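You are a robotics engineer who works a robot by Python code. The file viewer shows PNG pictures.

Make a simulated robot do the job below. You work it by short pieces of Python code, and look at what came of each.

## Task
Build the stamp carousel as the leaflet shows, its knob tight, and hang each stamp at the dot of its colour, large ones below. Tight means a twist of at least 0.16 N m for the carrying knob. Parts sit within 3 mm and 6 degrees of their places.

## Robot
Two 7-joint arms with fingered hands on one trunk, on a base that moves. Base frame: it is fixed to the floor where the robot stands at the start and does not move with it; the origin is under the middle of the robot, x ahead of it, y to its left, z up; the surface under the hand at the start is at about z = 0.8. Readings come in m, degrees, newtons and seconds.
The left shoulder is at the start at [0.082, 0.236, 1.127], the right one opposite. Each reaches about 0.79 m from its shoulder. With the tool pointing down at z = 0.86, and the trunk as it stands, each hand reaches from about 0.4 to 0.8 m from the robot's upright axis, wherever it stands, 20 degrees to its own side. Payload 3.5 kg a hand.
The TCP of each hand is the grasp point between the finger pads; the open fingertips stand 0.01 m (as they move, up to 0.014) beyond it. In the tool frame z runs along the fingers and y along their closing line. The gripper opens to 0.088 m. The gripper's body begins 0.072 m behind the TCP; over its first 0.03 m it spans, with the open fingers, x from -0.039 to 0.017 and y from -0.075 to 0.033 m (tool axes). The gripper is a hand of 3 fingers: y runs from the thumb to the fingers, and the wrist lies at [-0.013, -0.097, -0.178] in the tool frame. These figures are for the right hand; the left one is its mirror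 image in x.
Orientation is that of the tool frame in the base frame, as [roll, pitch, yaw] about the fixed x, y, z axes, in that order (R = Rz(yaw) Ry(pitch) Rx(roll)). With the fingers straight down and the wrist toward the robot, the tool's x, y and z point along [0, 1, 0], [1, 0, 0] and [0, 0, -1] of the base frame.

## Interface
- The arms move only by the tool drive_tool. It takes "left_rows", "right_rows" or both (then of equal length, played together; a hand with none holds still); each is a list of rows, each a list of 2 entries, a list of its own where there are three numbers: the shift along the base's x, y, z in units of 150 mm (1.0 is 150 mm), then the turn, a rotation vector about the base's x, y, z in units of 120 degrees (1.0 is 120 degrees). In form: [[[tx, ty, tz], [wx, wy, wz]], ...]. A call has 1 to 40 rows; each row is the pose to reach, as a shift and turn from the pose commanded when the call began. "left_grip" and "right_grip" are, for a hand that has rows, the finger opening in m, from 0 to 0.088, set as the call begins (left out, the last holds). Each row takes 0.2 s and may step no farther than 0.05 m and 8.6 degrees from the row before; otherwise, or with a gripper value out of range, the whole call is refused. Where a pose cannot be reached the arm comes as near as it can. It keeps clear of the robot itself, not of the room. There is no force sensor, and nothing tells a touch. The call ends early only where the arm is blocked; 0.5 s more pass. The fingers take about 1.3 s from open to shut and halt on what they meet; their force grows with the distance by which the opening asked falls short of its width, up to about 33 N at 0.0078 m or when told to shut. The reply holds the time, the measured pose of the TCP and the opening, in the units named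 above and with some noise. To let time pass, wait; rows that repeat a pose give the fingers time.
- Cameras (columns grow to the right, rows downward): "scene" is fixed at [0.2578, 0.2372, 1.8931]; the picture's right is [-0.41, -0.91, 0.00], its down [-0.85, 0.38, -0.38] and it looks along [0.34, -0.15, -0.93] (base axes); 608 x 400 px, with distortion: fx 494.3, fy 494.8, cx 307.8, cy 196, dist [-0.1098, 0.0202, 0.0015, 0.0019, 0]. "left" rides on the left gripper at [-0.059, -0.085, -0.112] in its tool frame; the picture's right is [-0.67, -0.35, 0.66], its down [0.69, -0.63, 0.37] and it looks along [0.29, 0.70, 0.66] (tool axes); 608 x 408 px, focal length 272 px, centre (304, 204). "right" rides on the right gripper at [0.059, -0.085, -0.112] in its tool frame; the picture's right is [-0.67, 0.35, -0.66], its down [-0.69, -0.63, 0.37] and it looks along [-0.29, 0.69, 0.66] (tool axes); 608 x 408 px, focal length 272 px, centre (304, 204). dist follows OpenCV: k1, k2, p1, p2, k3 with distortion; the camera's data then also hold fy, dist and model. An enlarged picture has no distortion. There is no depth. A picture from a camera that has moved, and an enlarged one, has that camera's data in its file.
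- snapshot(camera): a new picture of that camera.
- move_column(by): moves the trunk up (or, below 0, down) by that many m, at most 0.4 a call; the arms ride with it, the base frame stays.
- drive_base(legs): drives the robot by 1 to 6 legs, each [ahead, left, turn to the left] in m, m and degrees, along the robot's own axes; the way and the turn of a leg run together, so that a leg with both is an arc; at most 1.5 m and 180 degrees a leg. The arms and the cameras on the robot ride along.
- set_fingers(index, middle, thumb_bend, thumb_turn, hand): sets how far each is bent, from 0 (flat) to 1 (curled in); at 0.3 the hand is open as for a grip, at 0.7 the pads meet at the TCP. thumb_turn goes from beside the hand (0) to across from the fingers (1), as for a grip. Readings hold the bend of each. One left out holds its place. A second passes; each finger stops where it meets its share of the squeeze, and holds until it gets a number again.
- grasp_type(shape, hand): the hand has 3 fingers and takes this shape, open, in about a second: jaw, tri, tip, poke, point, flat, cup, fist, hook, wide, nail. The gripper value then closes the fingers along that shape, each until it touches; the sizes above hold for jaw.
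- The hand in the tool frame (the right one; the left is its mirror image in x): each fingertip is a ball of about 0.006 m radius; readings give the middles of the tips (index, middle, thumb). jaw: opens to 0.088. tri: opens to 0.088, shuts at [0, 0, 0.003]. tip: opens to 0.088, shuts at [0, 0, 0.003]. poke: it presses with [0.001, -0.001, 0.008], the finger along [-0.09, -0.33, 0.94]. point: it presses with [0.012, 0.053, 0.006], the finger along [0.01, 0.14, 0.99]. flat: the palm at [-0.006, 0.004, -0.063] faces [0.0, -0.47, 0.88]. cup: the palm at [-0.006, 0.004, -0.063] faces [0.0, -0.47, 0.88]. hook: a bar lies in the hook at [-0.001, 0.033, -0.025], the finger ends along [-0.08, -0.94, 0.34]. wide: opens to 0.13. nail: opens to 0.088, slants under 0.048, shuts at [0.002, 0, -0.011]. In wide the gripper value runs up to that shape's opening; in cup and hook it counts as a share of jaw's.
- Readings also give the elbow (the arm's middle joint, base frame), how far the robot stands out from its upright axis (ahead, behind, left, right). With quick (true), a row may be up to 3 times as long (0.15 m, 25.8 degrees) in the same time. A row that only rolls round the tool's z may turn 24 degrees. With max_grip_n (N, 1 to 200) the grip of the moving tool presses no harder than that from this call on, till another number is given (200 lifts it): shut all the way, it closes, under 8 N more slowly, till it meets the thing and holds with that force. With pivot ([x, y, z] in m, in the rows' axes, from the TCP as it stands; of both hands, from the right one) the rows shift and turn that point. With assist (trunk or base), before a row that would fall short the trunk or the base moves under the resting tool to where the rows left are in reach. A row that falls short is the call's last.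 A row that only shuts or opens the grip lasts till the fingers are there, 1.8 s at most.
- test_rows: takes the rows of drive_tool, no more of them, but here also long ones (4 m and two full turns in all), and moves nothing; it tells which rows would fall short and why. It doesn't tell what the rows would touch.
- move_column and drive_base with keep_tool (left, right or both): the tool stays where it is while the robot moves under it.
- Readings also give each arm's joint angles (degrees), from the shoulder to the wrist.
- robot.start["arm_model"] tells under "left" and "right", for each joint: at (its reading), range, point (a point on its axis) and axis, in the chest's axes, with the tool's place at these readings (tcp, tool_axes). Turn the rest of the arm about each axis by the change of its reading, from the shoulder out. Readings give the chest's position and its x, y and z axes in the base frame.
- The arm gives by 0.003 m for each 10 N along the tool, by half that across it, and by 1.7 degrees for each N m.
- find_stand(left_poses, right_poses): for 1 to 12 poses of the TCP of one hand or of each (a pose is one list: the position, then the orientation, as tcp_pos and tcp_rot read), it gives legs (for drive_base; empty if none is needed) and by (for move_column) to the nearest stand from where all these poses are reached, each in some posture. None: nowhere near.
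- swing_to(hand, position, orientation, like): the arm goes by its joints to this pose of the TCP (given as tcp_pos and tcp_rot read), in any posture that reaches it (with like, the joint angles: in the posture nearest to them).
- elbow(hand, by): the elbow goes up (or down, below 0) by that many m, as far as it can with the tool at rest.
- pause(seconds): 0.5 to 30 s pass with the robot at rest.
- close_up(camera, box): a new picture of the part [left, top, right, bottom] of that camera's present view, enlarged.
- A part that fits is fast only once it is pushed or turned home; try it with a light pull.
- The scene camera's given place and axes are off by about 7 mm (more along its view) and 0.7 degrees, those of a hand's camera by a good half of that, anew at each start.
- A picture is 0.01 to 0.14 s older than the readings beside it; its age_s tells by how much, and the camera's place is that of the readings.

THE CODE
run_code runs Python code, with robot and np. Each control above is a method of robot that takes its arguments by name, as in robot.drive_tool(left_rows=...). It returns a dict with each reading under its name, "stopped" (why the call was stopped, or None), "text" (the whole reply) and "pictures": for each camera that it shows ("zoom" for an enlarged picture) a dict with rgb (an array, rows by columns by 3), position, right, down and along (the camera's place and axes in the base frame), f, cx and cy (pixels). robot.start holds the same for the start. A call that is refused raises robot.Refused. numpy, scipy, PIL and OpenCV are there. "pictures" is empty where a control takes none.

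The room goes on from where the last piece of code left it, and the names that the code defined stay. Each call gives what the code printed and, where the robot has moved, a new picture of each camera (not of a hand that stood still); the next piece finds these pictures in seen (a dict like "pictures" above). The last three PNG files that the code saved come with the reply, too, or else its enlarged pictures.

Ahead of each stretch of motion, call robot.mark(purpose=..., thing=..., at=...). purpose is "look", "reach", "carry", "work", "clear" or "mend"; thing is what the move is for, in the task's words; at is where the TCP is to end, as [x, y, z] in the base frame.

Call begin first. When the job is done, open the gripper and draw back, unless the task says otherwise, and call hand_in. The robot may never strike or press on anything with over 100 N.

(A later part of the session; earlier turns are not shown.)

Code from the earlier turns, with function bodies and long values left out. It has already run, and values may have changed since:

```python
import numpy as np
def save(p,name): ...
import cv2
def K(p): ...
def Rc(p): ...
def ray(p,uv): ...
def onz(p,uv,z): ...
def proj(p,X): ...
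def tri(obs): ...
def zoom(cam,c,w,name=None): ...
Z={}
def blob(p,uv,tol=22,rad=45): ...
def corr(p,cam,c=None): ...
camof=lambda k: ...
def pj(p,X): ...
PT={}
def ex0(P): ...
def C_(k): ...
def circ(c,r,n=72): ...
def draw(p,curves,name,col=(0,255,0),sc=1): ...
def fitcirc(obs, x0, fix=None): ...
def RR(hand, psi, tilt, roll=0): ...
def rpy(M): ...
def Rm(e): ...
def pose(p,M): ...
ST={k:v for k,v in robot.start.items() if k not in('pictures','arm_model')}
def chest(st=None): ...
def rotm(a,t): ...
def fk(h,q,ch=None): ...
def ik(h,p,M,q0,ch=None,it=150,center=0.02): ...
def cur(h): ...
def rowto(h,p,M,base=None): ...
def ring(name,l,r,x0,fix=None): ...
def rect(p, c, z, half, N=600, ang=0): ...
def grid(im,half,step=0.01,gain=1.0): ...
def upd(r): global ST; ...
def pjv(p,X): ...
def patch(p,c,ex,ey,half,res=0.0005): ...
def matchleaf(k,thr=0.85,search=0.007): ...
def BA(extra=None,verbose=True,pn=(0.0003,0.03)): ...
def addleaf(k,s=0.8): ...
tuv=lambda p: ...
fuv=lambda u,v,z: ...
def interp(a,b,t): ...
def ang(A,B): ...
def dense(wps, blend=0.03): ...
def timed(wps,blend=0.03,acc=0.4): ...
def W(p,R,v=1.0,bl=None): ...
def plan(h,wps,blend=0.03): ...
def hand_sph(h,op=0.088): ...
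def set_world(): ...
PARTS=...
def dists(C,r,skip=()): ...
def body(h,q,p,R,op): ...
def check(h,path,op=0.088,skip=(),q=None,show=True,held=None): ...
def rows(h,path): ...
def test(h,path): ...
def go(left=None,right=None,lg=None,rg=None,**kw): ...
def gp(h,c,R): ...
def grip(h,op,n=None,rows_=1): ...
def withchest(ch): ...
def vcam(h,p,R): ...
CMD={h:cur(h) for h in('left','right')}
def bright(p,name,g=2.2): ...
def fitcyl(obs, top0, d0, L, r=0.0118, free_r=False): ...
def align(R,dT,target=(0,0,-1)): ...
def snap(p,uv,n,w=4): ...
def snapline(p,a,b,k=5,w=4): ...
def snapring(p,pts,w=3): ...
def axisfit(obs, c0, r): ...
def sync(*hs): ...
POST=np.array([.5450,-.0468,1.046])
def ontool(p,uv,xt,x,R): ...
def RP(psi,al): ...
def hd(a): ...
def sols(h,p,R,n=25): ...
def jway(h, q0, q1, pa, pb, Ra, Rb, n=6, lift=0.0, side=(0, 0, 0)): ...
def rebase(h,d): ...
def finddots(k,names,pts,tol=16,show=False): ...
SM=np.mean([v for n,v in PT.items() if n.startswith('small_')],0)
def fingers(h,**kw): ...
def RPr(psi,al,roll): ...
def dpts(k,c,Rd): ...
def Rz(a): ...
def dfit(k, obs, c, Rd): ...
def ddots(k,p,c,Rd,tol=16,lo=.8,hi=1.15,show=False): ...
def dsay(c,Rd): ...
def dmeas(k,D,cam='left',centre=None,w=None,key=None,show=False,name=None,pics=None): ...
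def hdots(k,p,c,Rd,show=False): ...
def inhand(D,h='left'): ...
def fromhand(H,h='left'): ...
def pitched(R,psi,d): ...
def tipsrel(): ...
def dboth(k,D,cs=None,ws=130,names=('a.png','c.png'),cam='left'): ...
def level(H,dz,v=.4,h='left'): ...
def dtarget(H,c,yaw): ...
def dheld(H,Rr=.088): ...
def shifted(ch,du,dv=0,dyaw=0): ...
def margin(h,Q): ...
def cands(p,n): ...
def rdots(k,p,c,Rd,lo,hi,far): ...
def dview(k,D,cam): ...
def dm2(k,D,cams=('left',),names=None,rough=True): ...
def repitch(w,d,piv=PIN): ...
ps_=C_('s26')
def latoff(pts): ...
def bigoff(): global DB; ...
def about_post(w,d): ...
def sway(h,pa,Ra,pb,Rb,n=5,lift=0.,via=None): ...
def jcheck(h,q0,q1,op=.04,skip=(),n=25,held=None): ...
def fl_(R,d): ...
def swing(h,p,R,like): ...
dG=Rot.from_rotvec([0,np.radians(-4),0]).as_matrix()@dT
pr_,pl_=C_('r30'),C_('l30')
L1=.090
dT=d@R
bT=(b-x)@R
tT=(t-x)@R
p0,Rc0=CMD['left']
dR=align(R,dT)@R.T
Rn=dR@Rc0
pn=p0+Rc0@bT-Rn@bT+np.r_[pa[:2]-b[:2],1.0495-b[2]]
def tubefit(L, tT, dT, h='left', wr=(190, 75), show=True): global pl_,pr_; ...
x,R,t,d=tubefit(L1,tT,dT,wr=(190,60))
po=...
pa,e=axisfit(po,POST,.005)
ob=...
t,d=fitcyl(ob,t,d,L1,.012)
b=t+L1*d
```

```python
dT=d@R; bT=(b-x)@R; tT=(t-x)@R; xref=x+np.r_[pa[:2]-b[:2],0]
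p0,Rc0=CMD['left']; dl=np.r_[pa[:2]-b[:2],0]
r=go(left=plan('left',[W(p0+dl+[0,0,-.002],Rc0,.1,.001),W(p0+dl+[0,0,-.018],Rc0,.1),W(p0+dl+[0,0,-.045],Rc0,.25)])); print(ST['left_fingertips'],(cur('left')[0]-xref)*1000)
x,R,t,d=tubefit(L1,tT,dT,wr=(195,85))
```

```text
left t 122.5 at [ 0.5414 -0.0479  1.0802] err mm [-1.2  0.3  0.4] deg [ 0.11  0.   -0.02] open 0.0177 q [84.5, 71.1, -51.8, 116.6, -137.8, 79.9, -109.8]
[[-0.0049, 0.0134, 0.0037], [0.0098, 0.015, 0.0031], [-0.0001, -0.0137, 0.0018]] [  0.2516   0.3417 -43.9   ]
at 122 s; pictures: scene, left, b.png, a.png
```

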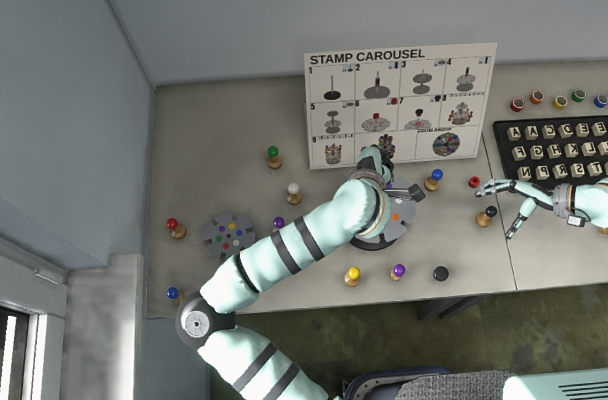

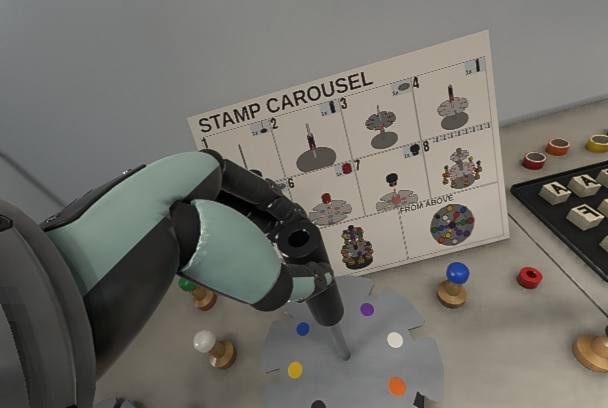

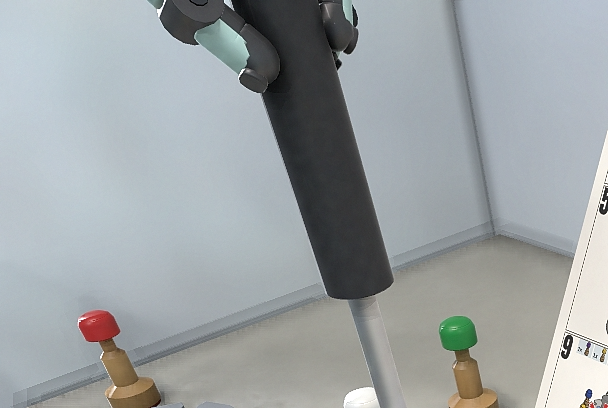

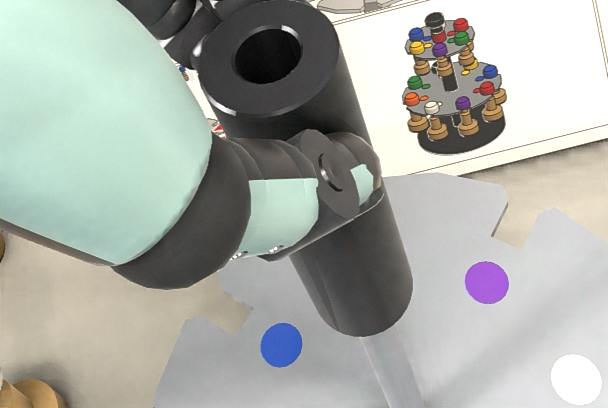

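```python
x,R=cur('left'); b=x+R@bT; p0,Rc0=CMD['left']; dz=.9028-b[2]; print(dz)
pl=plan('left',[W(p0+[0,0,dz+.02],Rc0,.5),W(p0+[0,0,dz],Rc0,.15)]); Q,e,bb=check('left',pl,.02,skip=('post',)); test('left',pl)
if bb[0][1][0]>0.008 and e<.001:
    r=go(left=pl); x,R=cur('left'); print(x+R@bT)
    zoom('right',(225,160),170,'b.png')
    robot.mark(purpose='clear',thing='long sleeve',at=list(map(float,x-R[:,2]*.07)))
    r=grip('left',.042)
    Z['r31']=zoom('right',(215,135),190); bright(Z['r31'],'c.png',1.3)
```

```text
-0.10301657622187
left rows 8 ikerr 0.0000 0.0 q end [  74.   69.  -60.  118. -150.   68.  -98.] max step 2.0
  q min [  74.   69.  -60.  116. -150.   68. -109.] max [  83.   71.  -53.  118. -139.   78.  -98.]
  clear [('big', (0.06, 7, 1)), ('sl2', (0.087, 7, 1)), ('sill', (0.125, 7, 18)), ('lwall', (0.145, 4, 18)), ('base', (0.146, 7, 1))]
every row is in reach
left t 124.4 at [ 0.5435 -0.0482  0.9771] err mm [0.9 0.  0.3] deg [ 0.11  0.   -0.02] open 0.0181 q [72.0, 68.4, -56.1, 119.1, -150.6, 70.8, -101.0]
[ 0.5461 -0.0461  0.9027]
left t 125.7 at [ 0.5436 -0.048   0.9773] err mm [1.  0.2 0.5] deg [ 0.09 -0.08  0.04] open 0.0407 q [72.0, 68.4, -56.1, 119.2, -150.6, 70.8, -101.0]
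[[-0.0046, 0.0274, 0.0028], [0.0095, 0.0264, 0.0027], [0.0003, -0.0283, 0.0016]] [0.51, 0.51, 0.53, 1.0]
at 126 s; pictures: scene, left, b.png, c.png
```

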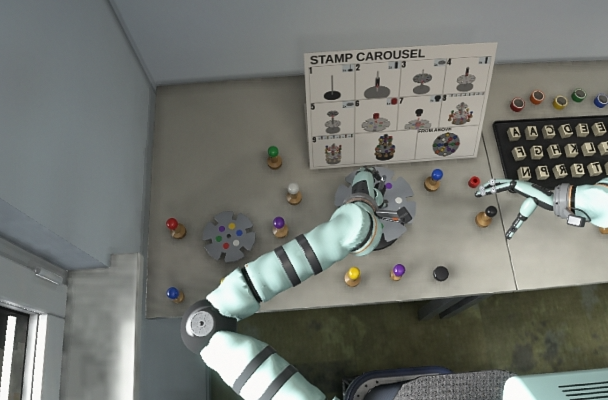

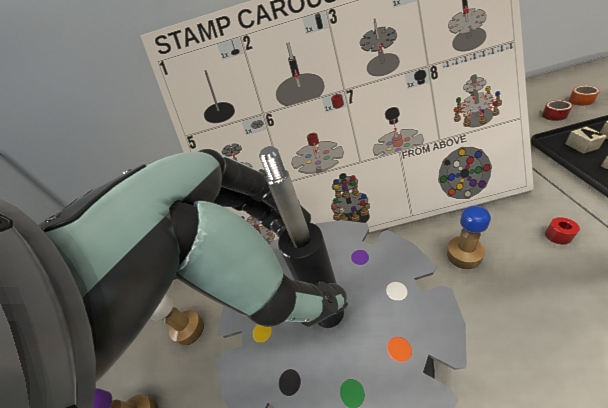

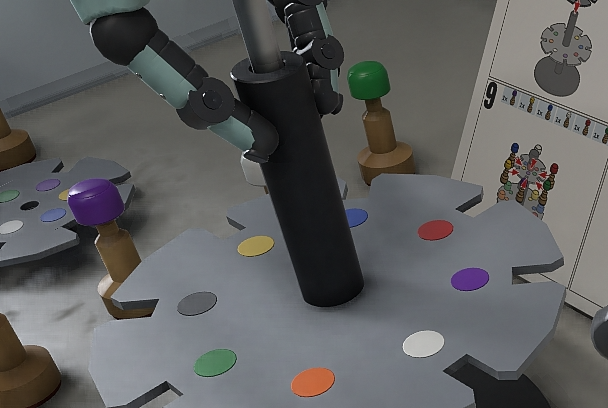

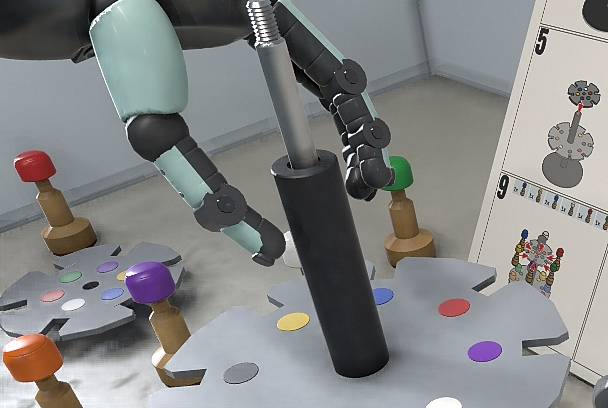

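```python
PARTS['sl1']=(POST[0],POST[1],.902,.992,.012); PARTS['small']=(SM[0],SM[1],.817,.821,.061); set_world()
RB=RPr(6,34,3); pin=np.r_[SM[:2],.822]-hd(6)*.026; pout=pin-hd(6)*.05
for name,p,R in[('pick',pout,RB),('top-93',POST+[0,0,.03]-hd(-93)*.033,RP(-93,-14)),('top-60',POST+[0,0,.03]-hd(-60)*.033,RP(-60,-14))]:
    print(name)
    for q,el in sols('left',p,R,20):
        C,r_=body('left',q,p,R,.02); d=dists(C,r_,('small','table','post')); print('  ',np.round(q),np.round(tuv(el),2),sorted([(round(v.min(),3),k) for k,v in d.items()])[:2])
```

```text
pick
   [  80.   92. -101.  116. -135.   60.   65.] [0.17 0.52 1.17] [(np.float64(0.023), 'yellowS_f'), (np.float64(0.024), 'yellowS')]
   [ 95. -15. 118. 116. -29. -84. 138.] [0.31 0.11 1.05] [(np.float64(0.023), 'yellowS_f'), (np.float64(0.024), 'yellowS')]
   [ 32.  -2.  40. 115. 109. 143. -70.] [0.17 0.24 0.84] [(np.float64(0.023), 'yellowS_f'), (np.float64(0.024), 'yellowS')]
   [ 35.  86. -44. 115.  81. -79. -87.] [0.13 0.54 1.09] [(np.float64(0.023), 'yellowS_f'), (np.float64(0.024), 'yellowS')]
top-93
   [ 51.  70. -27. 102. 142. -60. 148.] [0.21 0.5  1.06] [(np.float64(0.061), 'sl1'), (np.float64(0.072), 'sill')]
   [ 56.  76. -38. 102. -60.  54. -68.] [0.2  0.51 1.09] [(np.float64(0.061), 'sl1'), (np.float64(0.081), 'sill')]
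   [  49.   17.   25.  101.  126. -136. -167.] [0.26 0.31 0.91] [(np.float64(0.061), 'sl1'), (np.float64(0.104), 'orangeL')]
   [ -47.  146.   35.   93. -127.  -54.   78.] [0.21 0.42 1.27] [(np.float64(0.061), 'sl1'), (np.float64(0.122), 'big')]
   [ 100.   85.  -98.  103.  -13.   42. -100.] [0.21 0.49 1.21] [(np.float64(0.061), 'sl1'), (np.float64(0.12), 'lwall')]
top-60
   [  80.   89.  -71.  132.   45.  -27. -110.] [0.18 0.51 1.18] [(np.float64(0.061), 'sl1'), (np.float64(0.099), 'lwall')]
   [  44.   73.  -25.  130. -137.   49.   18.] [0.19 0.51 1.06] [(np.float64(0.06), 'sill'), (np.float64(0.061), 'sl1')]
   [ 134.   84. -136.  131.  156.   22.  122.] [0.19 0.47 1.28] [(np.float64(0.061), 'sl1'), (np.float64(0.122), 'big')]
   [ 48. -12.  30. 130. 152. 143. -89.] [0.23 0.17 0.89] [(np.float64(0.061), 'sl1'), (np.float64(0.094), 'yellowL')]
   [  36.   28.    5.  130.   81.  -98. -150.] [0.21 0.37 0.89] [(np.float64(0.061), 'sl1'), (np.float64(0.122), 'big')]
at 126 s; pictures: none, as the robot has not moved
```

```python
p0,Rc0=CMD['left']
pa_=p0-Rc0[:,2]*.06+hd(83)*.03
preB=pin-hd(6)*.055+[0,0,.07]
qa=ik('left',pa_,Rc0,ST['left_joint angles'],center=.002)[0]; qb=ik('left',preB,RB,[80,92,-101,116,-135,60,65],center=.002)[0]; print(qa.round(),qb.round())
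pout=pin-hd(6)*.047+[0,0,.006]
wps=[W(p0-Rc0[:,2]*.02+hd(83)*.015,Rc0,.6),W(pa_,Rc0)]+jway('left',qa,qb,pa_,preB,Rc0,RB,lift=.05)+[W(pout,RB,.4)]
pl=plan('left',wps); Q,e,bb=check('left',pl[3:],.03,skip=('table',),q=qa); test('left',pl); check('left',pl[:4],.042)
```

```text
[  74.   82.  -54.  122. -135.   64. -106.] [  85.   99.  -95.  122. -129.   70.   55.]
left rows 26 ikerr 0.0000 0.0 q end [  41.   89.  -52.  115. -141.   76.   50.] max step 7.0
  q min [  41.   84.  -53.  115. -141.   66.  -98.] max [  73.   96.  -46.  123. -129.   82.   50.]
  clear [('small', (0.016, 24, 1)), ('yellowS_f', (0.023, 25, 3)), ('yellowS', (0.023, 23, 3)), ('orangeL', (0.047, 25, 11)), ('post', (0.057, 0, 0))]
every row is in reach
left rows 4 ikerr 0.0000 0.0 q end [  71.   83.  -50.  122. -134.   68. -100.] max step 8.0
  q min [  71.   69.  -56.  119. -149.   66. -105.] max [  72.   83.  -50.  122. -134.   69. -100.]
  clear [('sl1', (0.006, 0, 0)), ('post', (0.012, 0, 3)), ('big', (0.066, 0, 1)), ('sl2', (0.094, 0, 1)), ('lwall', (0.106, 3, 18))]
at 126 s; pictures: scene
```

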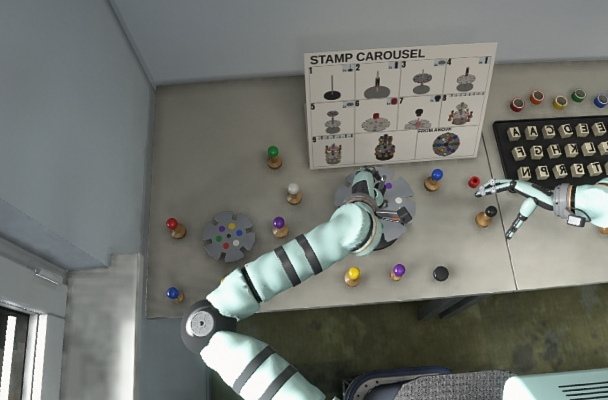

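```python
r=go(left=plan('left',[W(p0-Rc0[:,2]*.02+hd(83)*.015,Rc0,.7),W(pa_,Rc0)]))
robot.mark(purpose='reach',thing='small disc',at=list(map(float,pin)))
pout=pin-hd(6)*.047+[0,0,.012]
pl=plan('left',jway('left',qa,qb,pa_,preB,Rc0,RB,lift=.05)+[W(pout,RB,.4)]); Q,e,bb=check('left',pl,.03,skip=('table',))
if bb[0][1][0]>0.008 and e<.001:
    r=go(left=pl,lg=.02,max_grip_n=10); print(ST['left_fingertips'])
    DS=dm2('small',(SM.copy(),Rz(22.4)),('left',),names=['a.png'])
```

```text
left t 127.2 at [0.5482 0.0138 1.0269] err mm [ 0.5  1.  -1.1] deg [ 0.11  0.   -0.02] open 0.0409 q [71.2, 82.0, -49.7, 122.1, -134.9, 66.2, -108.1]
left rows 27 ikerr 0.0000 0.0 q end [  39.   88.  -47.  116. -141.   79.   48.] max step 7.0
  q min [  39.   81.  -50.  116. -141.   66. -107.] max [  71.   95.  -42.  123. -130.   84.   48.]
  clear [('small', (0.015, 26, 1)), ('yellowS', (0.023, 24, 3)), ('yellowS_f', (0.024, 26, 3)), ('post', (0.047, 0, 0)), ('orangeL', (0.048, 26, 11))]
left t 133.7 at [0.5629 0.2684 0.8337] err mm [-0.2  1.  -0.3] deg [ 0.02 -0.13 -0.03] open 0.0197 q [28.5, 85.2, -33.3, 116.8, -144.9, 85.0, 43.1]
[[-0.0053, 0.016, 0.0043], [0.0096, 0.016, 0.0023], [0.0006, -0.0169, 0.0032]]
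[5] res 0.07 centre [0.636  0.2763 0.8225] yaw 22.4 normal [-0.0024  0.0025  1.    ] tilt 0.20
at 134 s; pictures: scene, left, a.png
```

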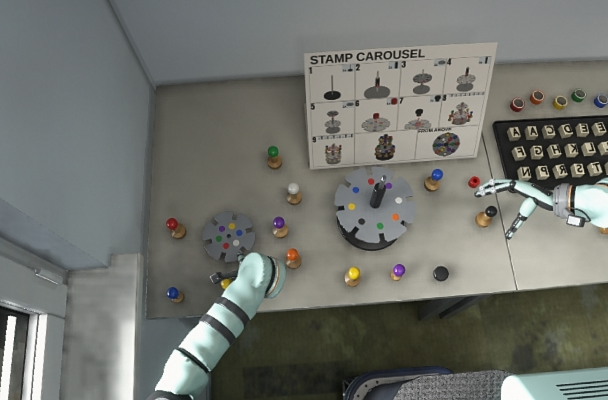

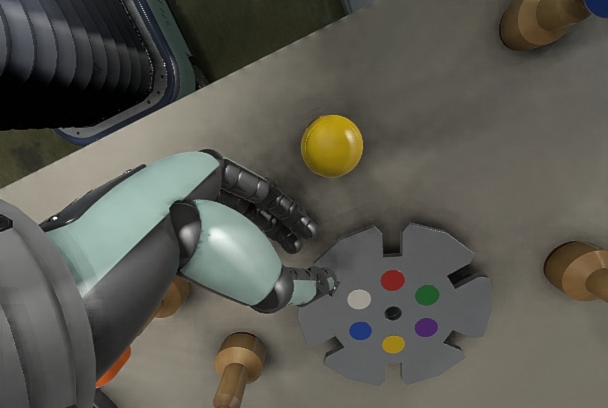

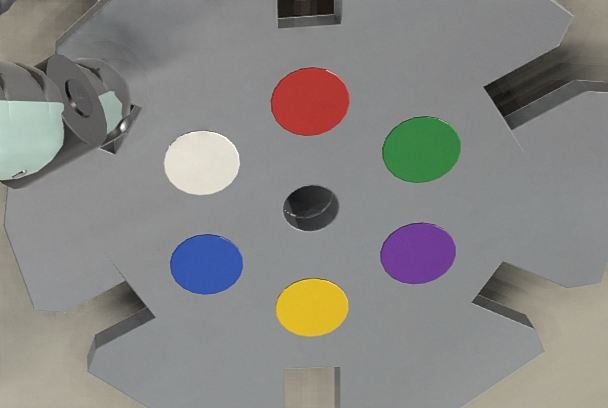

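```python
c=DS[0]; lat=-RP(6,0)[:,0]*.002+[0,-.001,0]
pin=np.r_[c[:2],.8255]-hd(6)*.026+lat
pl=plan('left',[W(pin-hd(6)*.042,RB,.2,.004),W(pin,RB,.15)])
r=go(left=pl); print(ST['left_fingertips'])
DS=dm2('small',DS,('left',),names=['a.png'],rough=False)
def tipsrel(D=None,Rr=.061):
    x,R=cur('left'); c,Rd=D or DS
    for t in ST['left_fingertips']:
        w=(x+R@np.array(t)-c)@Rd; print(x+R@np.array(t),'r %.4f az %.1f h %.4f'%(np.hypot(*w[:2]),np.degrees(np.arctan2(w[1],w[0])),w[2]))
    print('lowest rim',c[2]-Rr*np.sqrt(1-Rd[2,2]**2)-.004)
tipsrel(); HS0=inhand(DS); print(HS0[0],HS0[1][:,2])
```

```text
left t 135.7 at [0.6109 0.2735 0.8267] err mm [ 1.  -1.1  1.2] deg [-0.08 -0.04 -0.12] open 0.0197 q [34.5, 80.1, -35.9, 105.0, -143.7, 84.8, 34.9]
[[-0.0051, 0.0158, 0.0023], [0.0096, 0.016, 0.0023], [0.0006, -0.0169, 0.0032]]
[4] res 0.05 centre [0.6388 0.2751 0.8224] yaw 22.4 normal [0.0679 0.0207 0.9975] tilt 4.07
[0.6036 0.2787 0.8125] r 0.0347 az 151.4 h -0.0122
[0.6045 0.264  0.8118] r 0.0352 az 175.6 h -0.0132
[0.6231 0.2733 0.8389] r 0.0170 az 165.0 h 0.0153
lowest rim 0.8141103792290858
[ 0.0006 -0.0121  0.0255] [-0.0575 -0.8644 -0.4995]
at 136 s; pictures: scene, left, a.png
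```

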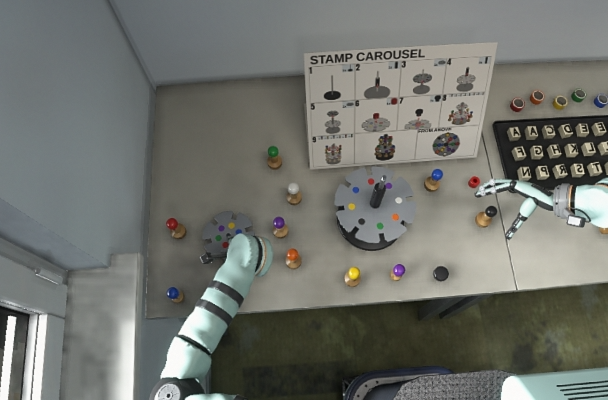

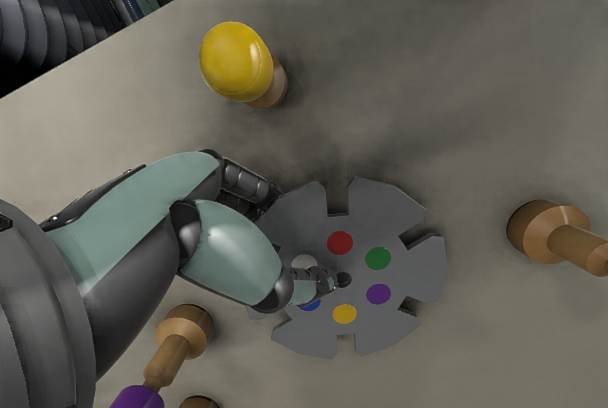

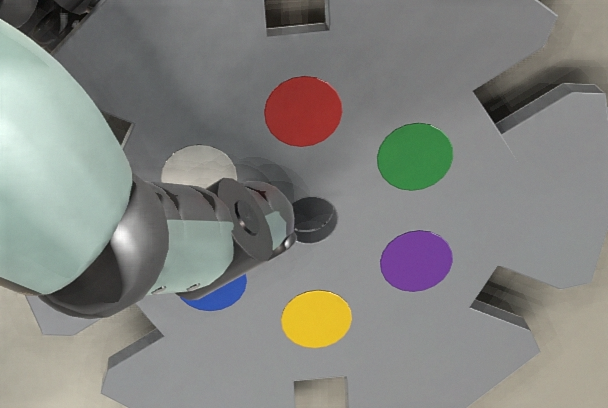

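```python
r=fingers('left',index=0.68,middle=0.68)
p0,Rc0=CMD['left']; tp=np.array([.002,.008,.003]); Rn=RP(6,20); t0_=p0+Rc0@tp
pn=np.r_[t0_[:2]+hd(6)[:2]*.002,.8255]-Rn@tp
r=go(left=plan('left',[W(pn,Rn,.5)])); print(ST['left_fingertips'])
DS=dm2('small',DS,('left',),names=['a.png']); tipsrel(); HS0=inhand(DS); print(HS0[0],HS0[1][:,2])
```

```text
136.9 [0.69, 0.65, 0.61, 1.0] [[-0.0043, 0.0074, 0.0027], [0.0102, 0.0118, 0.0032], [0.0006, -0.0169, 0.0032]] 0.0089
left t 138.4 at [0.6103 0.2748 0.8331] err mm [ 0.5 -0.2 -0.9] deg [-0.12  0.19 -0.1 ] open 0.0074 q [25.1, 81.1, -31.8, 112.9, -158.5, 75.5, 51.7]
[[-0.0048, 0.0052, 0.0028], [0.0102, 0.0118, 0.0032], [0.0006, -0.0169, 0.0032]]
[4] res 0.02 centre [0.6432 0.275  0.8266] yaw 22.9 normal [ 0.3052 -0.0186  0.9521] tilt 17.81
[0.6106 0.2796 0.8272] r 0.0316 az 149.8 h -0.0094
[0.6103 0.2645 0.8209] r 0.0315 az 178.0 h -0.0153
[0.6192 0.2751 0.8479] r 0.0294 az 157.3 h 0.0129
lowest rim 0.8039618878761647
[ 0.0032 -0.0052  0.033 ] [ 0.0515 -0.9976 -0.0456]
at 138 s; pictures: scene, left, a.png
```

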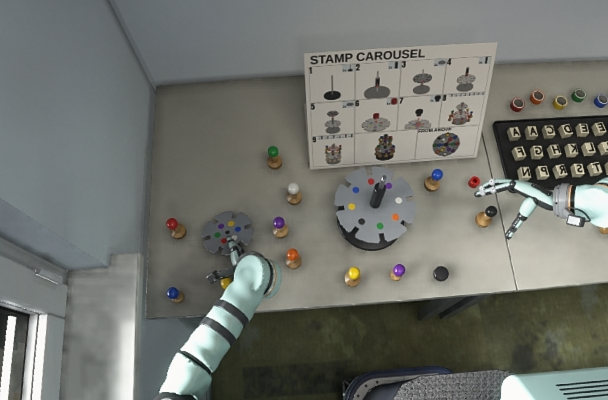

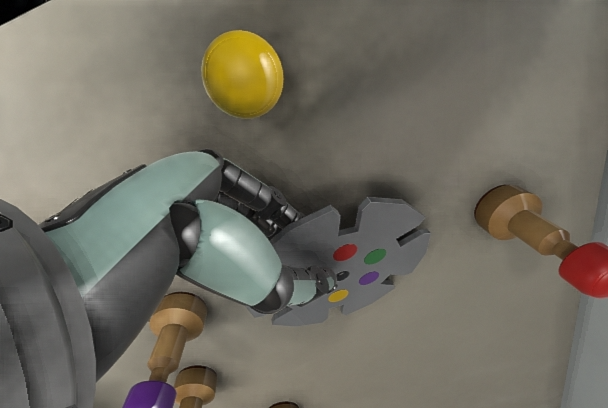

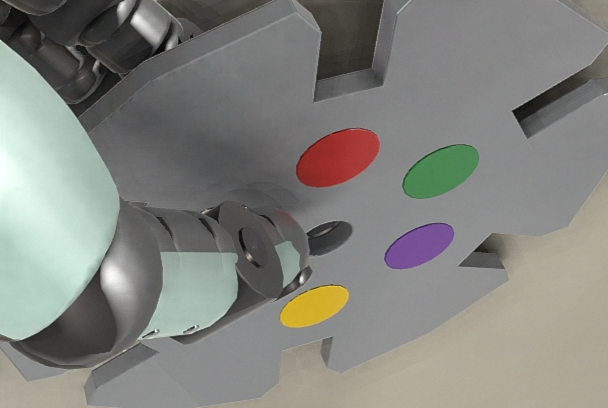

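```python
r=fingers('left',middle=0.70,thumb_bend=0.79)
r=upd(robot.pause(seconds=0.8)); print(r['t'],ST['left_fingertips'],ST['left_bend'])
DS=dm2('small',DS,('left',),names=['a.png']); tipsrel(); HS0=inhand(DS); print(HS0[0],HS0[1][:,2])
p0,Rc0=CMD['left']
pl=plan('left',[W(p0+[0,0,.03],RP(6,8),.5),W(p0+[0.01,0,.075],RP(4,-10),.5)]); Q,e,bb=check('left',pl,.005,skip=('small',)); test('left',pl)
```

```text
139.7 [0.64, 0.68, 0.74, 1.0] [[-0.0045, 0.0108, 0.0041], [0.0092, 0.0073, 0.0038], [-0.0029, -0.0019, -0.0004]] 0.0001
140.5 [[-0.0045, 0.0108, 0.0041], [0.0092, 0.0073, 0.0038], [-0.0029, -0.0019, -0.0004]] [0.64, 0.68, 0.67, 1.0]
[5] res 0.12 centre [0.6414 0.2805 0.826 ] yaw 27.6 normal [0.1196 0.2787 0.9529] tilt 17.65
[0.6099 0.279  0.8214] r 0.0307 az 150.5 h -0.0086
[0.6123 0.2654 0.8249] r 0.0316 az 176.7 h -0.0088
[0.6103 0.2774 0.8349] r 0.0323 az 159.9 h 0.0039
lowest rim 0.8035091637505188
[-0.0028 -0.0044  0.0321] [-0.263  -0.9458 -0.1903]
left rows 9 ikerr 0.0642 12.7 q end [  -4.   89.   -1.  118. -163.   61.   60.] max step 25.0
  q min [  -4.   81.  -67.  113. -163.   56.   53.] max [  51.   99.   -1.  118. -160.   75.   76.]
  clear [('yellowS', (0.018, 0, 11)), ('table', (0.021, 0, 3)), ('yellowS_f', (0.028, 0, 9)), ('sill', (0.036, 0, 18)), ('orangeL', (0.048, 0, 11))]
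left hand would fall short: row 3, 4, 5, 6, 7, 8, 9 (row 3: joint 5 at its end (1 is at the shoulder); short by 0.007 m and 3.0 degrees; another posture of the arm reaches the last pose; with assist the robot looks for a place from which the rows are in reach)
at 140 s; pictures: scene, left, a.png
```

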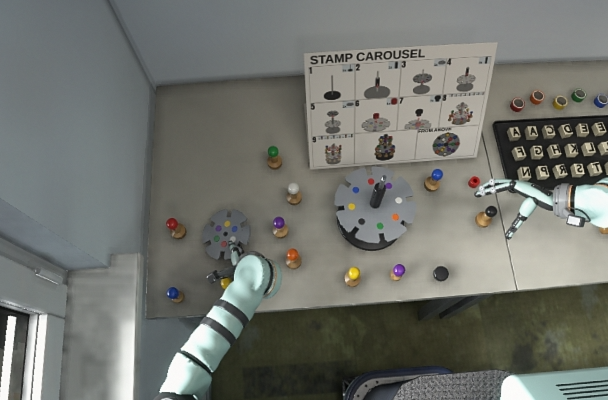

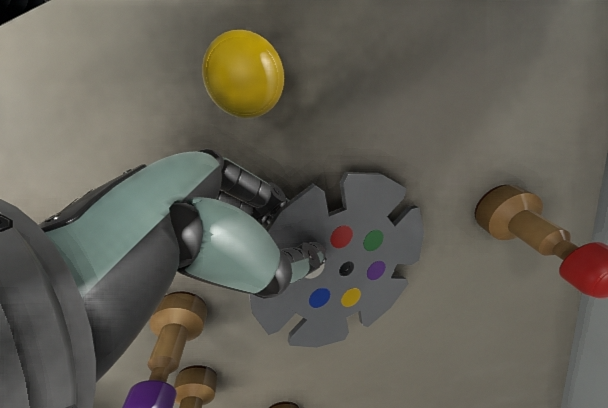

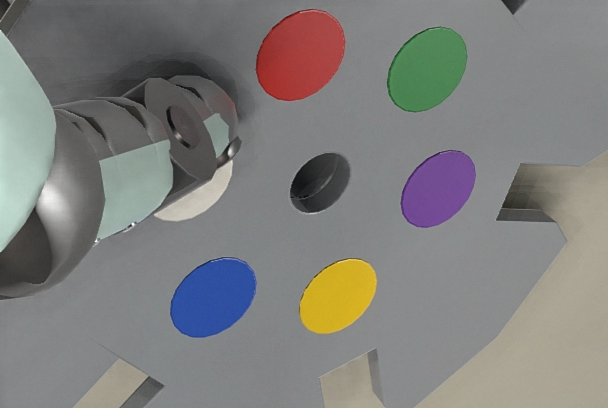

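```python
for w in ([(RPr(0,12,10),[0,0,.03]),(RPr(-15,0,15),[.005,0,.075])],[(RPr(6,14,12),[0,0,.03]),(RPr(0,5,15),[.01,0,.075])],[(RPr(-5,14,12),[0,0,.03]),(RPr(-25,0,15),[.01,0,.09])]):
    pl=plan('left',[W(p0+d_,R_,.5) for R_,d_ in w]); Q,e,bb=check('left',pl,.005,skip=('small',)); test('left',pl)
q0=ik('left',p0,Rc0,[75,85,-100,113,-140,50,75],center=.002)[0]; print(q0.round(),fk('left',q0)[2][3],ST['left_elbow'])
pl=plan('left',[W(p0+[0,0,.03],RPr(6,8,12),.5),W(p0+[0.01,0,.075],RPr(2,-5,15),.5)]); Q,e,bb=check('left',pl,.005,skip=('small',),q=q0)
```

```text
left rows 11 ikerr 0.0252 4.3 q end [  -3.   84.   -4.  118. -163.   54.   34.] max step 34.0
  q min [  -3.   81.  -75.  112. -163.   52.   34.] max [  57.   97.   -4.  119. -159.   75.   67.]
  clear [('yellowS', (0.007, 6, 9)), ('table', (0.02, 0, 4)), ('yellowS_f', (0.027, 0, 9)), ('sill', (0.034, 10, 18)), ('orangeL', (0.049, 0, 11))]
left hand would fall short: row 5, 6, 7, 8, 9, 10, 11 (row 5: joint 5 at its end (1 is at the shoulder); short by 0.006 m and 3.0 degrees; another posture of the arm reaches the last pose; with assist the robot looks for a place from which the rows are in reach)
left rows 8 ikerr 0.0130 4.4 q end [ 123.   87. -146.  118. -163.   59.   83.] max step 48.0
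  q min [  27.   81. -146.  112. -163.   58.   51.] max [ 123.   91.  -34.  118. -160.   79.   93.]
  clear [('yellowS', (0.018, 0, 11)), ('table', (0.02, 0, 4)), ('yellowS_f', (0.028, 0, 9)), ('sill', (0.037, 0, 18)), ('orangeL', (0.048, 2, 11))]
left hand would fall short: row 6, 7, 8 (row 6: joint 3, 5 at its end (1 is at the shoulder); short by 0.013 m and 4.0 degrees; another posture of the arm reaches the last pose; with assist the robot looks for a place from which the rows are in reach)
left rows 13 ikerr 0.0011 0.4 q end [  -4.   86.   -3.  117. -160.   43.   32.] max step 12.0
  q min [  -4.   81.  -42.  112. -163.   43.   32.] max [  29.   93.   -3.  118. -159.   75.   51.]
  clear [('yellowS', (0.004, 6, 9)), ('table', (0.019, 0, 4)), ('yellowS_f', (0.027, 0, 9)), ('sill', (0.036, 0, 18)), ('orangeL', (0.05, 0, 11))]
left hand would fall short: row 8 (row 8: joint 5 at its end (1 is at the shoulder); short by 0.004 m and 2.0 degrees; another posture of the arm reaches the last pose; with assist the robot looks for a place from which the rows are in reach)
[  73.   91.  -94.  113. -152.   56.   78.] [0.3363 0.4341 1.1533] [0.2947, 0.4633, 1.0579]
left rows 9 ikerr 0.0336 11.3 q end [ 123.   80. -146.  115. -163.   64.   89.] max step 27.0
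  q min [  73.   79. -146.  114. -163.   55.   78.] max [ 123.   91.  -94.  116. -154.   64.  100.]
  clear [('yellowS', (0.018, 5, 9)), ('table', (0.02, 0, 4)), ('yellowS_f', (0.028, 0, 9)), ('orangeL', (0.045, 3, 13)), ('orangeL_f', (0.057, 0, 11))]
at 140 s; pictures: scene
```

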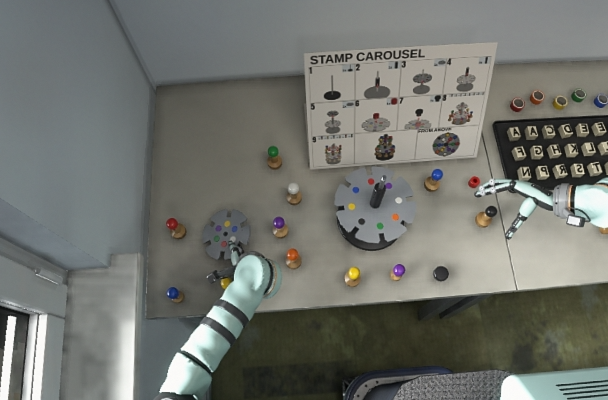

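```python
for w in ([(RPr(3,17,5),[0,0,.04]),(RPr(-5,14,10),[.005,0,.085]),(RPr(-40,2,15),[0.0,-.02,.14]),(RPr(-60,-8,15),[-.02,-.08,.22])],
          [(RPr(4,19,0),[0,0,.04]),(RPr(-5,17,5),[.005,0,.085]),(RPr(-45,5,12),[0.0,-.02,.14]),(RPr(-65,-8,15),[-.02,-.08,.22])]):
    pl=plan('left',[W(p0+d_,R_,.8) for R_,d_ in w]); Q,e,bb=check('left',pl,.005,skip=('small',),held=dheld(HS0,.061)); test('left',pl); print(Q[:,4].round())
```

```text
left rows 15 ikerr 0.0000 0.0 q end [  21.  121.  -33.  116. -145.  -16.   61.] max step 11.0
  q min [  12.   82.  -38.  113. -159.  -16.   43.] max [  28.  121.  -26.  121. -145.   76.   61.]
  clear [('table', (0.013, 0, 29)), ('yellowS', (0.017, 1, 9)), ('yellowS_f', (0.031, 0, 9)), ('redL_f', (0.038, 0, 28)), ('sill', (0.038, 0, 18))]
every row is in reach
[-159. -158. -157. -154. -151. -148. -147. -146. -147. -150. -152. -150. -148. -147. -145.]
left rows 16 ikerr 0.0000 0.0 q end [  62.  115.  -70.  113.  -10.   22. -103.] max step 37.0
  q min [   7.   82.  -70.  112. -157.    8. -103.] max [ 62. 117. -23. 118. -10.  75.  51.]
  clear [('table', (0.012, 0, 29)), ('yellowS', (0.018, 0, 11)), ('yellowS_f', (0.031, 0, 9)), ('redL_f', (0.038, 0, 28)), ('sill', (0.038, 0, 18))]
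every row is in reach
[-157. -154. -149. -145. -141. -137. -133. -128. -122. -108.  -73.  -45.  -27.  -16.  -11.  -10.]
at 140 s; pictures: scene
```

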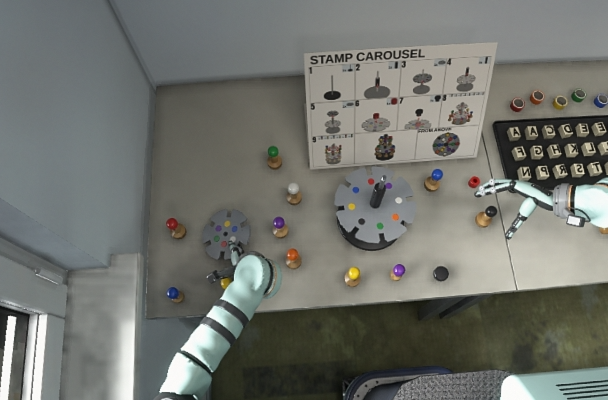

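```python
robot.mark(purpose='carry',thing='small disc',at=[float(POST[0]),-.014,1.012])
pl=plan('left',[W(p0+[0,0,.045],RPr(3,16,6),.5)]); test('left',pl)
r=go(left=pl); print(ST['left_fingertips'])
DS=dm2('small',fromhand(HS0),('left',),names=['a.png']); tipsrel(); HS1=inhand(DS); print(HS1[0],HS1[1][:,2])
```

```text
every row is in reach
left t 141.8 at [0.6094 0.275  0.881 ] err mm [-0.4  0.   2. ] deg [-0.07  0.01 -0.04] open 0.0001 q [26.9, 86.9, -31.5, 118.2, -160.1, 78.4, 48.2]
[[-0.0045, 0.0108, 0.0041], [0.0092, 0.0073, 0.0038], [-0.0031, -0.0025, -0.0002]]
[5] res 0.07 centre [0.6437 0.2755 0.8669] yaw 21.5 normal [0.331  0.2075 0.9205] tilt 23.00
[0.6102 0.2806 0.87  ] r 0.0333 az 147.9 h -0.0072
[0.6112 0.2667 0.8721] r 0.0332 az 172.5 h -0.0079
[0.6098 0.2779 0.8838] r 0.0376 az 157.6 h 0.0047
lowest rim 0.8391084283356249
[0.0017 0.0039 0.0369] [-0.2903 -0.9541  0.074 ]
at 142 s; pictures: scene, left, a.png
```

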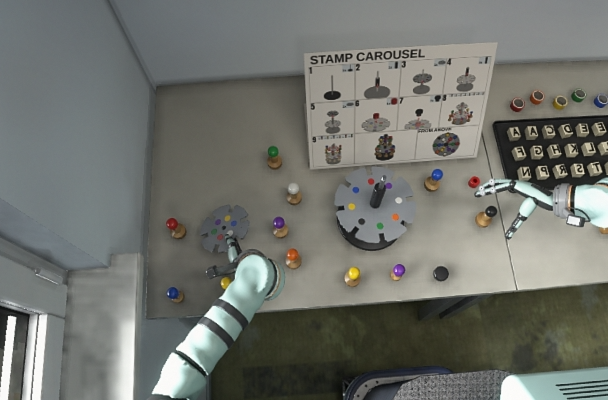

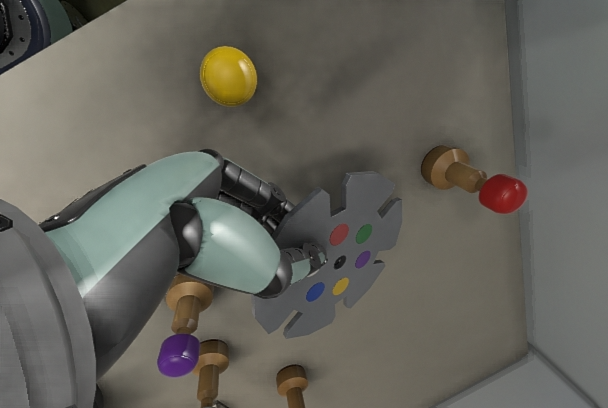

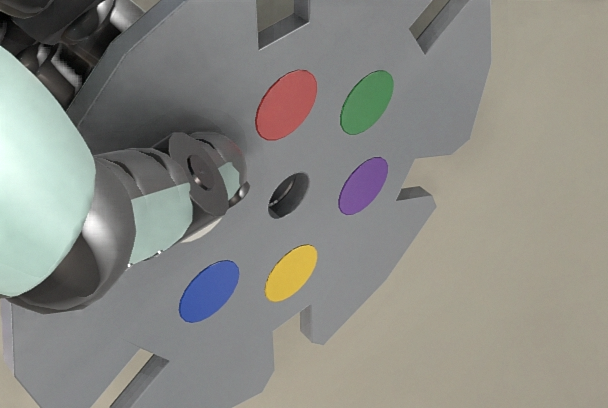

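```python
r=upd(robot.pause(seconds=1.2)); DS=dm2('small',DS,('left',),rough=False); HS2=inhand(DS); print(HS2[0],HS2[1][:,2],ang(HS1[1],HS2[1]),ST['left_fingertips'])
del PARTS['small']; set_world()
p0,Rc0=CMD['left']
end=W(*dtarget(HS2,POST+[0,0,.042],-76.3),.7); endlow=W(*dtarget(HS2,np.r_[POST[:2],1.013],-76.3),.7)
for a1,a2 in(((-8,15,8),(-45,6,12)),((-12,18,6),(-45,12,8)),((-12,18,6),(-35,10,12))):
  for mid in(fuv(.52,.36,1.04),fuv(.55,.30,1.09)):
    pl=plan('left',[W(p0+[0.005,-.01,.05],RPr(*a1),.8),W(mid,RPr(*a2),.8),W(end[0]+[0,.02,.01],end[1],.7),end],blend=.05)
    Q,e,bb=check('left',pl+timed([end,endlow]),.005,held=dheld(HS2,.061),show=False,skip=('post',)); print(a1,a2,round(e,4),bb[0],'maxstep',np.abs(np.diff(Q,axis=0)).max().round(),margin('left',Q).round(),Q[-1].round(),np.abs(Q[:,5]).min().round()); test('left',pl+timed([end,endlow]))
```

```text
[5] res 0.12 centre [0.6436 0.2755 0.8667] yaw 21.5 normal [0.3342 0.2082 0.9192] tilt 23.19
[0.0017 0.004  0.0369] [-0.2893 -0.9541  0.0773] 0.2040857471754283 [[-0.0045, 0.0108, 0.0041], [0.0092, 0.0073, 0.0038], [-0.0031, -0.0025, -0.0002]]
(-8, 15, 8) (-45, 6, 12) 0.0 ('sl1', (0.018, 24, 1)) maxstep 8.0 [ 93.  45. 115.  22.   5.  87. 105.] [ 47.  71. -30. 107. -86.  53. -67.] 44.0
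every row is in reach
(-8, 15, 8) (-45, 6, 12) 0.0 ('sl1', (0.018, 24, 1)) maxstep 8.0 [ 94.  52. 115.  22.   5.  87. 105.] [ 46.  70. -28. 107. -88.  55. -67.] 55.0
every row is in reach
(-12, 18, 6) (-45, 12, 8) 0.0 ('sl1', (0.018, 24, 1)) maxstep 9.0 [ 93.  47. 115.  26.   6.  87. 105.] [ 45.  70. -27. 107. -89.  55. -67.] 54.0
every row is in reach
(-12, 18, 6) (-45, 12, 8) 0.0 ('sl1', (0.018, 25, 1)) maxstep 9.0 [ 93.  51. 115.  25.   6.  87. 105.] [ 45.  68. -26. 107. -90.  57. -67.] 57.0
every row is in reach
(-12, 18, 6) (-35, 10, 12) 0.0 ('sl1', (0.018, 24, 1)) maxstep 8.0 [ 93.  49. 115.  22.   6.  87. 105.] [ 46.  70. -28. 107. -88.  54. -67.] 51.0
every row is in reach
(-12, 18, 6) (-35, 10, 12) 0.0 ('sl1', (0.018, 26, 1)) maxstep 9.0 [ 93.  51. 114.  23.   6.  80. 105.] [ 45.  69. -27. 107. -89.  55. -67.] 55.0
every row is in reach
at 143 s; pictures: scene, 411_zoom.png
```

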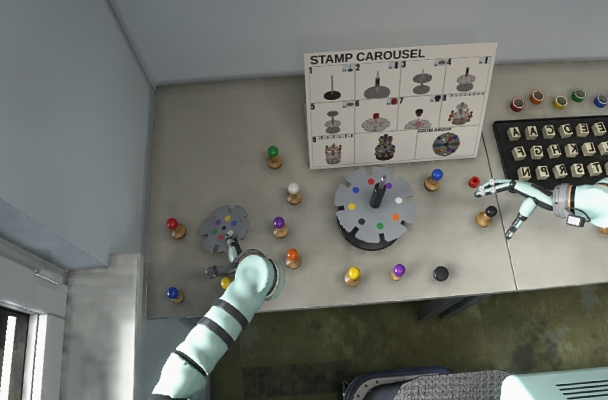

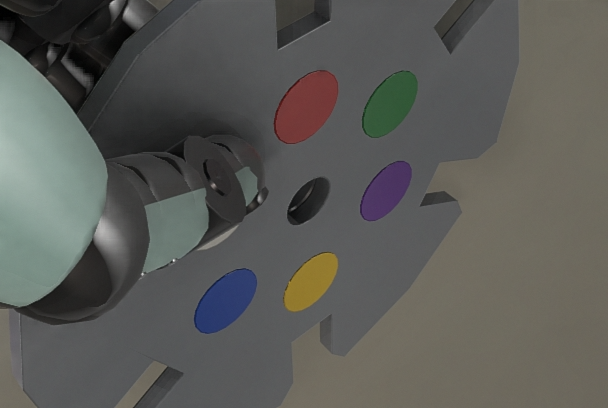

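```python
pl=plan('left',[W(p0+[0.005,-.01,.05],RPr(-8,15,8),.8),W(fuv(.55,.31,1.095),RPr(-45,6,12),.8),W(end[0]+[0,.02,.008],end[1],.7),end],blend=.05)
Q,e,bb=check('left',pl,.005,held=dheld(HS2,.061))
def discoff(k,H,wr=(195,70)):
    global pr_,ps_,pl_
    pr_=corr(zoom('right',wr,200),'right'); ps_=corr(zoom('scene',(385,174),110),'scene'); bright(pr_,'b.png',1.4); bright(ps_,'c.png',1.3)
    D=fromhand(H); D=dm2(k,D,('left',))
    fs=rdots(k,ps_,*D,.8,1.2,2); fr=rdots(k,pr_,*D,.5,1.6,2); pl_=dview(k,D,'left'); fl=rdots(k,pl_,*D,.9,1.2,2)
    out={}
    if len(fs)>=4:
        c2,Rd2,e=dfit(k,[(ps_,fs)],*D); hb=c2-Rd2[:,2]*.021; out['S']=PT['posttop'][:2]-hb[:2]; print('S',len(fs),out['S']*1000,hb[2],Rd2[:,2])
    c,Rd,e=dfit(k,[(pr_,fr),(ps_,fs)],*D); hb=c-Rd[:,2]*.021; out['RS']=POST[:2]-hb[:2]; print('RS',len(fr),e,out['RS']*1000,hb[2],Rd[:,2])
    return D,out,hb
if bb[0][1][0]>0.008 and e<.001:
    r=go(left=pl); print(ST['left_fingertips'])
    DS,off,hb=discoff('small',HS2); HS3=inhand(DS); print(HS3[0],HS3[1][:,2])
```

```text
left rows 20 ikerr 0.0000 0.0 q end [ 54.  73. -25. 107. -87.  62. -63.] max step 8.0
  q min [  28.   73.  -32.  107. -159.   57.  -64.] max [ 54.  96. -22. 121. -86.  77.  47.]
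  clear [('yellowS', (0.023, 0, 9)), ('post', (0.037, 19, 1)), ('table', (0.043, 0, 27)), ('purpleL', (0.049, 0, 41)), ('redL', (0.049, 0, 29))]
left t 147.4 at [ 0.5482 -0.0103  1.0901] err mm [-0.3 -0.4  0.7] deg [0.04 0.12 0.38] open 0.0001 q [52.3, 72.6, -23.1, 107.9, -88.9, 62.9, -61.3]
[[-0.0045, 0.0108, 0.0041], [0.0092, 0.0073, 0.0038], [-0.0031, -0.0025, -0.0002]]
[5] res 0.09 centre [ 0.547  -0.0445  1.0867] yaw -76.9 normal [ 0.0089 -0.0653  0.9978] tilt 3.78
S 5 [-1.491  -4.7748] 1.0670826937662092 [ 0.0023 -0.0651  0.9979]
RS 5 0.46 [-1.7626 -4.4327] 1.0661253810720102 [ 0.0083 -0.0629  0.998 ]
[0.0005 0.0061 0.0338] [-0.2985 -0.944   0.1409]
at 147 s; pictures: scene, left, b.png, c.png
```

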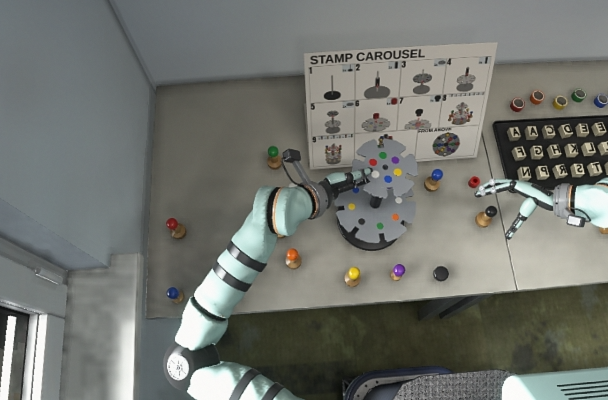

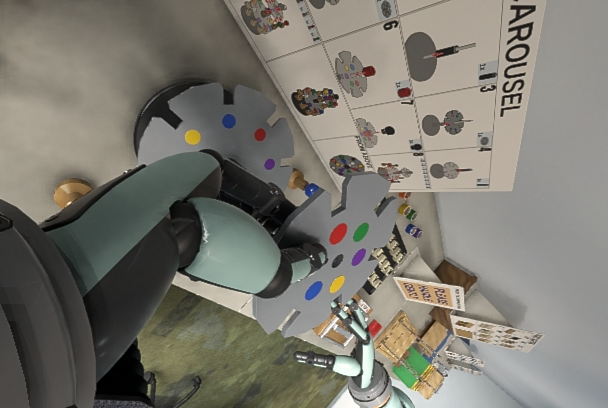

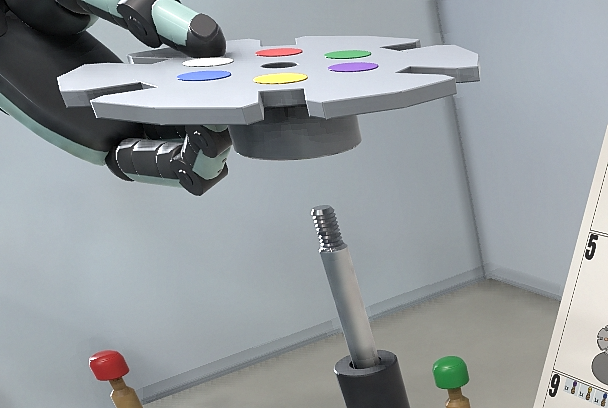

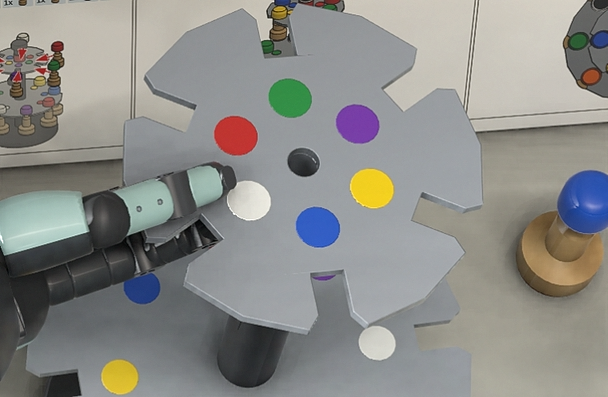

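```python
def dcorr(H,D,offxy,dz,h='left'):
    p0,Rc0=CMD[h]; x,R=cur(h); hbT=H[0]-H[1][:,2]*.021
    dR=align(R,H[1][:,2],(0,0,1))@R.T; Rn=dR@Rc0
    return p0+Rc0@hbT-Rn@hbT+np.r_[offxy,dz],Rn
pn,Rn=dcorr(HS3,DS,(off['S']+off['RS'])/2,1.0495-hb[2])
r=go(left=plan('left',[W(pn,Rn,.2)]))
DS,off,hb=discoff('small',HS3); HS4=inhand(DS); print(HS4[0],HS4[1][:,2])
```

```text
left t 148.4 at [ 0.5472 -0.0127  1.0703] err mm [ 0.6  0.3 -0.3] deg [ 0.22  0.1  -0.11] open 0.0001 q [47.2, 70.2, -21.5, 108.4, -87.7, 58.1, -63.8]
[5] res 0.04 centre [ 0.5473 -0.0475  1.0705] yaw -76.9 normal [-0.0011 -0.0054  1.    ] tilt 0.32
S 5 [-0.8334 -0.9811] 1.0505372534946977 [-0.0047 -0.0043  1.    ]
RS 5 0.43 [-1.2067 -0.6662] 1.0494032938437745 [-0.0012 -0.006   1.    ]
[-0.0015  0.0053  0.0344] [-0.2982 -0.9437  0.1432]
at 148 s; pictures: scene, left, b.png, c.png
```

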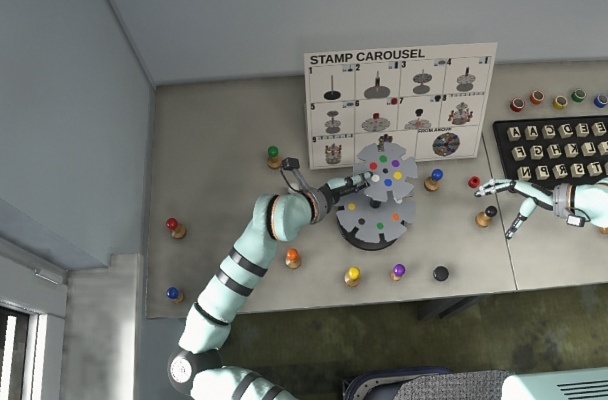

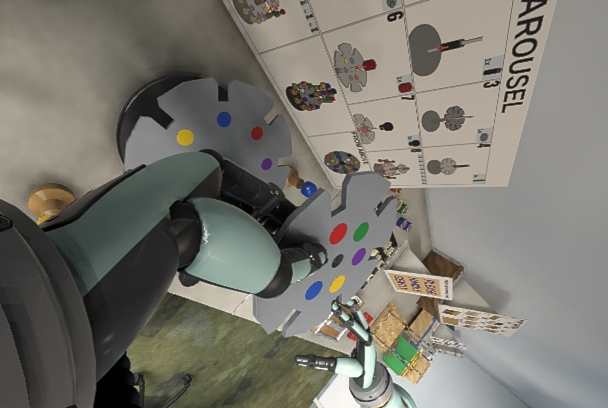

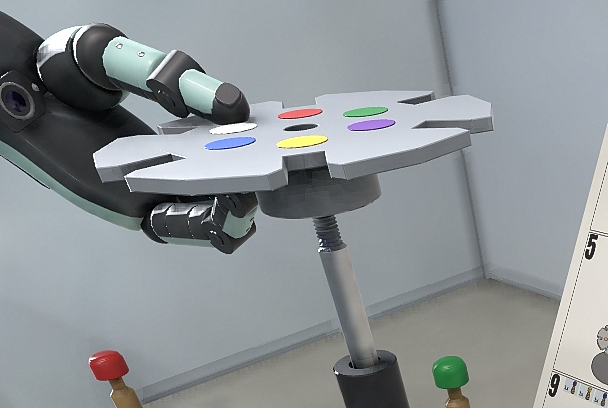

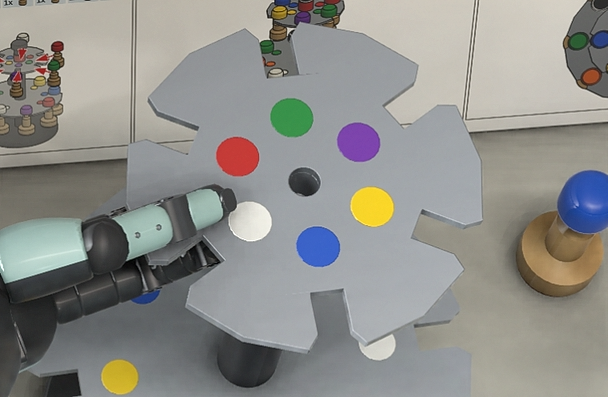

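```python
p0,Rc0=CMD['left']; dl=np.array([-.0010,-.0008,0])
r=go(left=plan('left',[W(p0+dl+[0,0,-.002],Rc0,.1,.001),W(p0+dl+[0,0,-.018],Rc0,.08),W(p0+dl+[0,0,-.030],Rc0,.15)]))
DS=dm2('small',fromhand(HS4),('left',)); HS5=inhand(DS); print(HS5[0],ang(HS4[1],HS5[1]))
if ang(HS4[1],HS5[1])<4 and abs(DS[0][2]-1.0405)<.003:
    p0,Rc0=CMD['left']
    r=go(left=plan('left',[W(p0+[0,0,1.0135-DS[0][2]],Rc0,.15)]))
    DS=dm2('small',fromhand(HS5),('left','scene'),rough=False)
    Z['r32']=zoom('right',(205,100),170); bright(Z['r32'],'b.png',1.3)
```

```text
left t 150.3 at [ 0.5466 -0.0104  1.0446] err mm [1.  3.4 4. ] deg [-0.08 -0.09 -0.  ] open 0.0001 q [44.1, 68.7, -22.3, 108.1, -88.1, 55.5, -65.8]
[5] res 0.05 centre [ 0.5467 -0.0413  1.0582] yaw -78.5 normal [0.0881 0.3145 0.9452] tilt 19.06
[-0.0053 -0.0078  0.0324] 19.373813043977357
at 150 s; pictures: scene, left, 437_zoom.png
```

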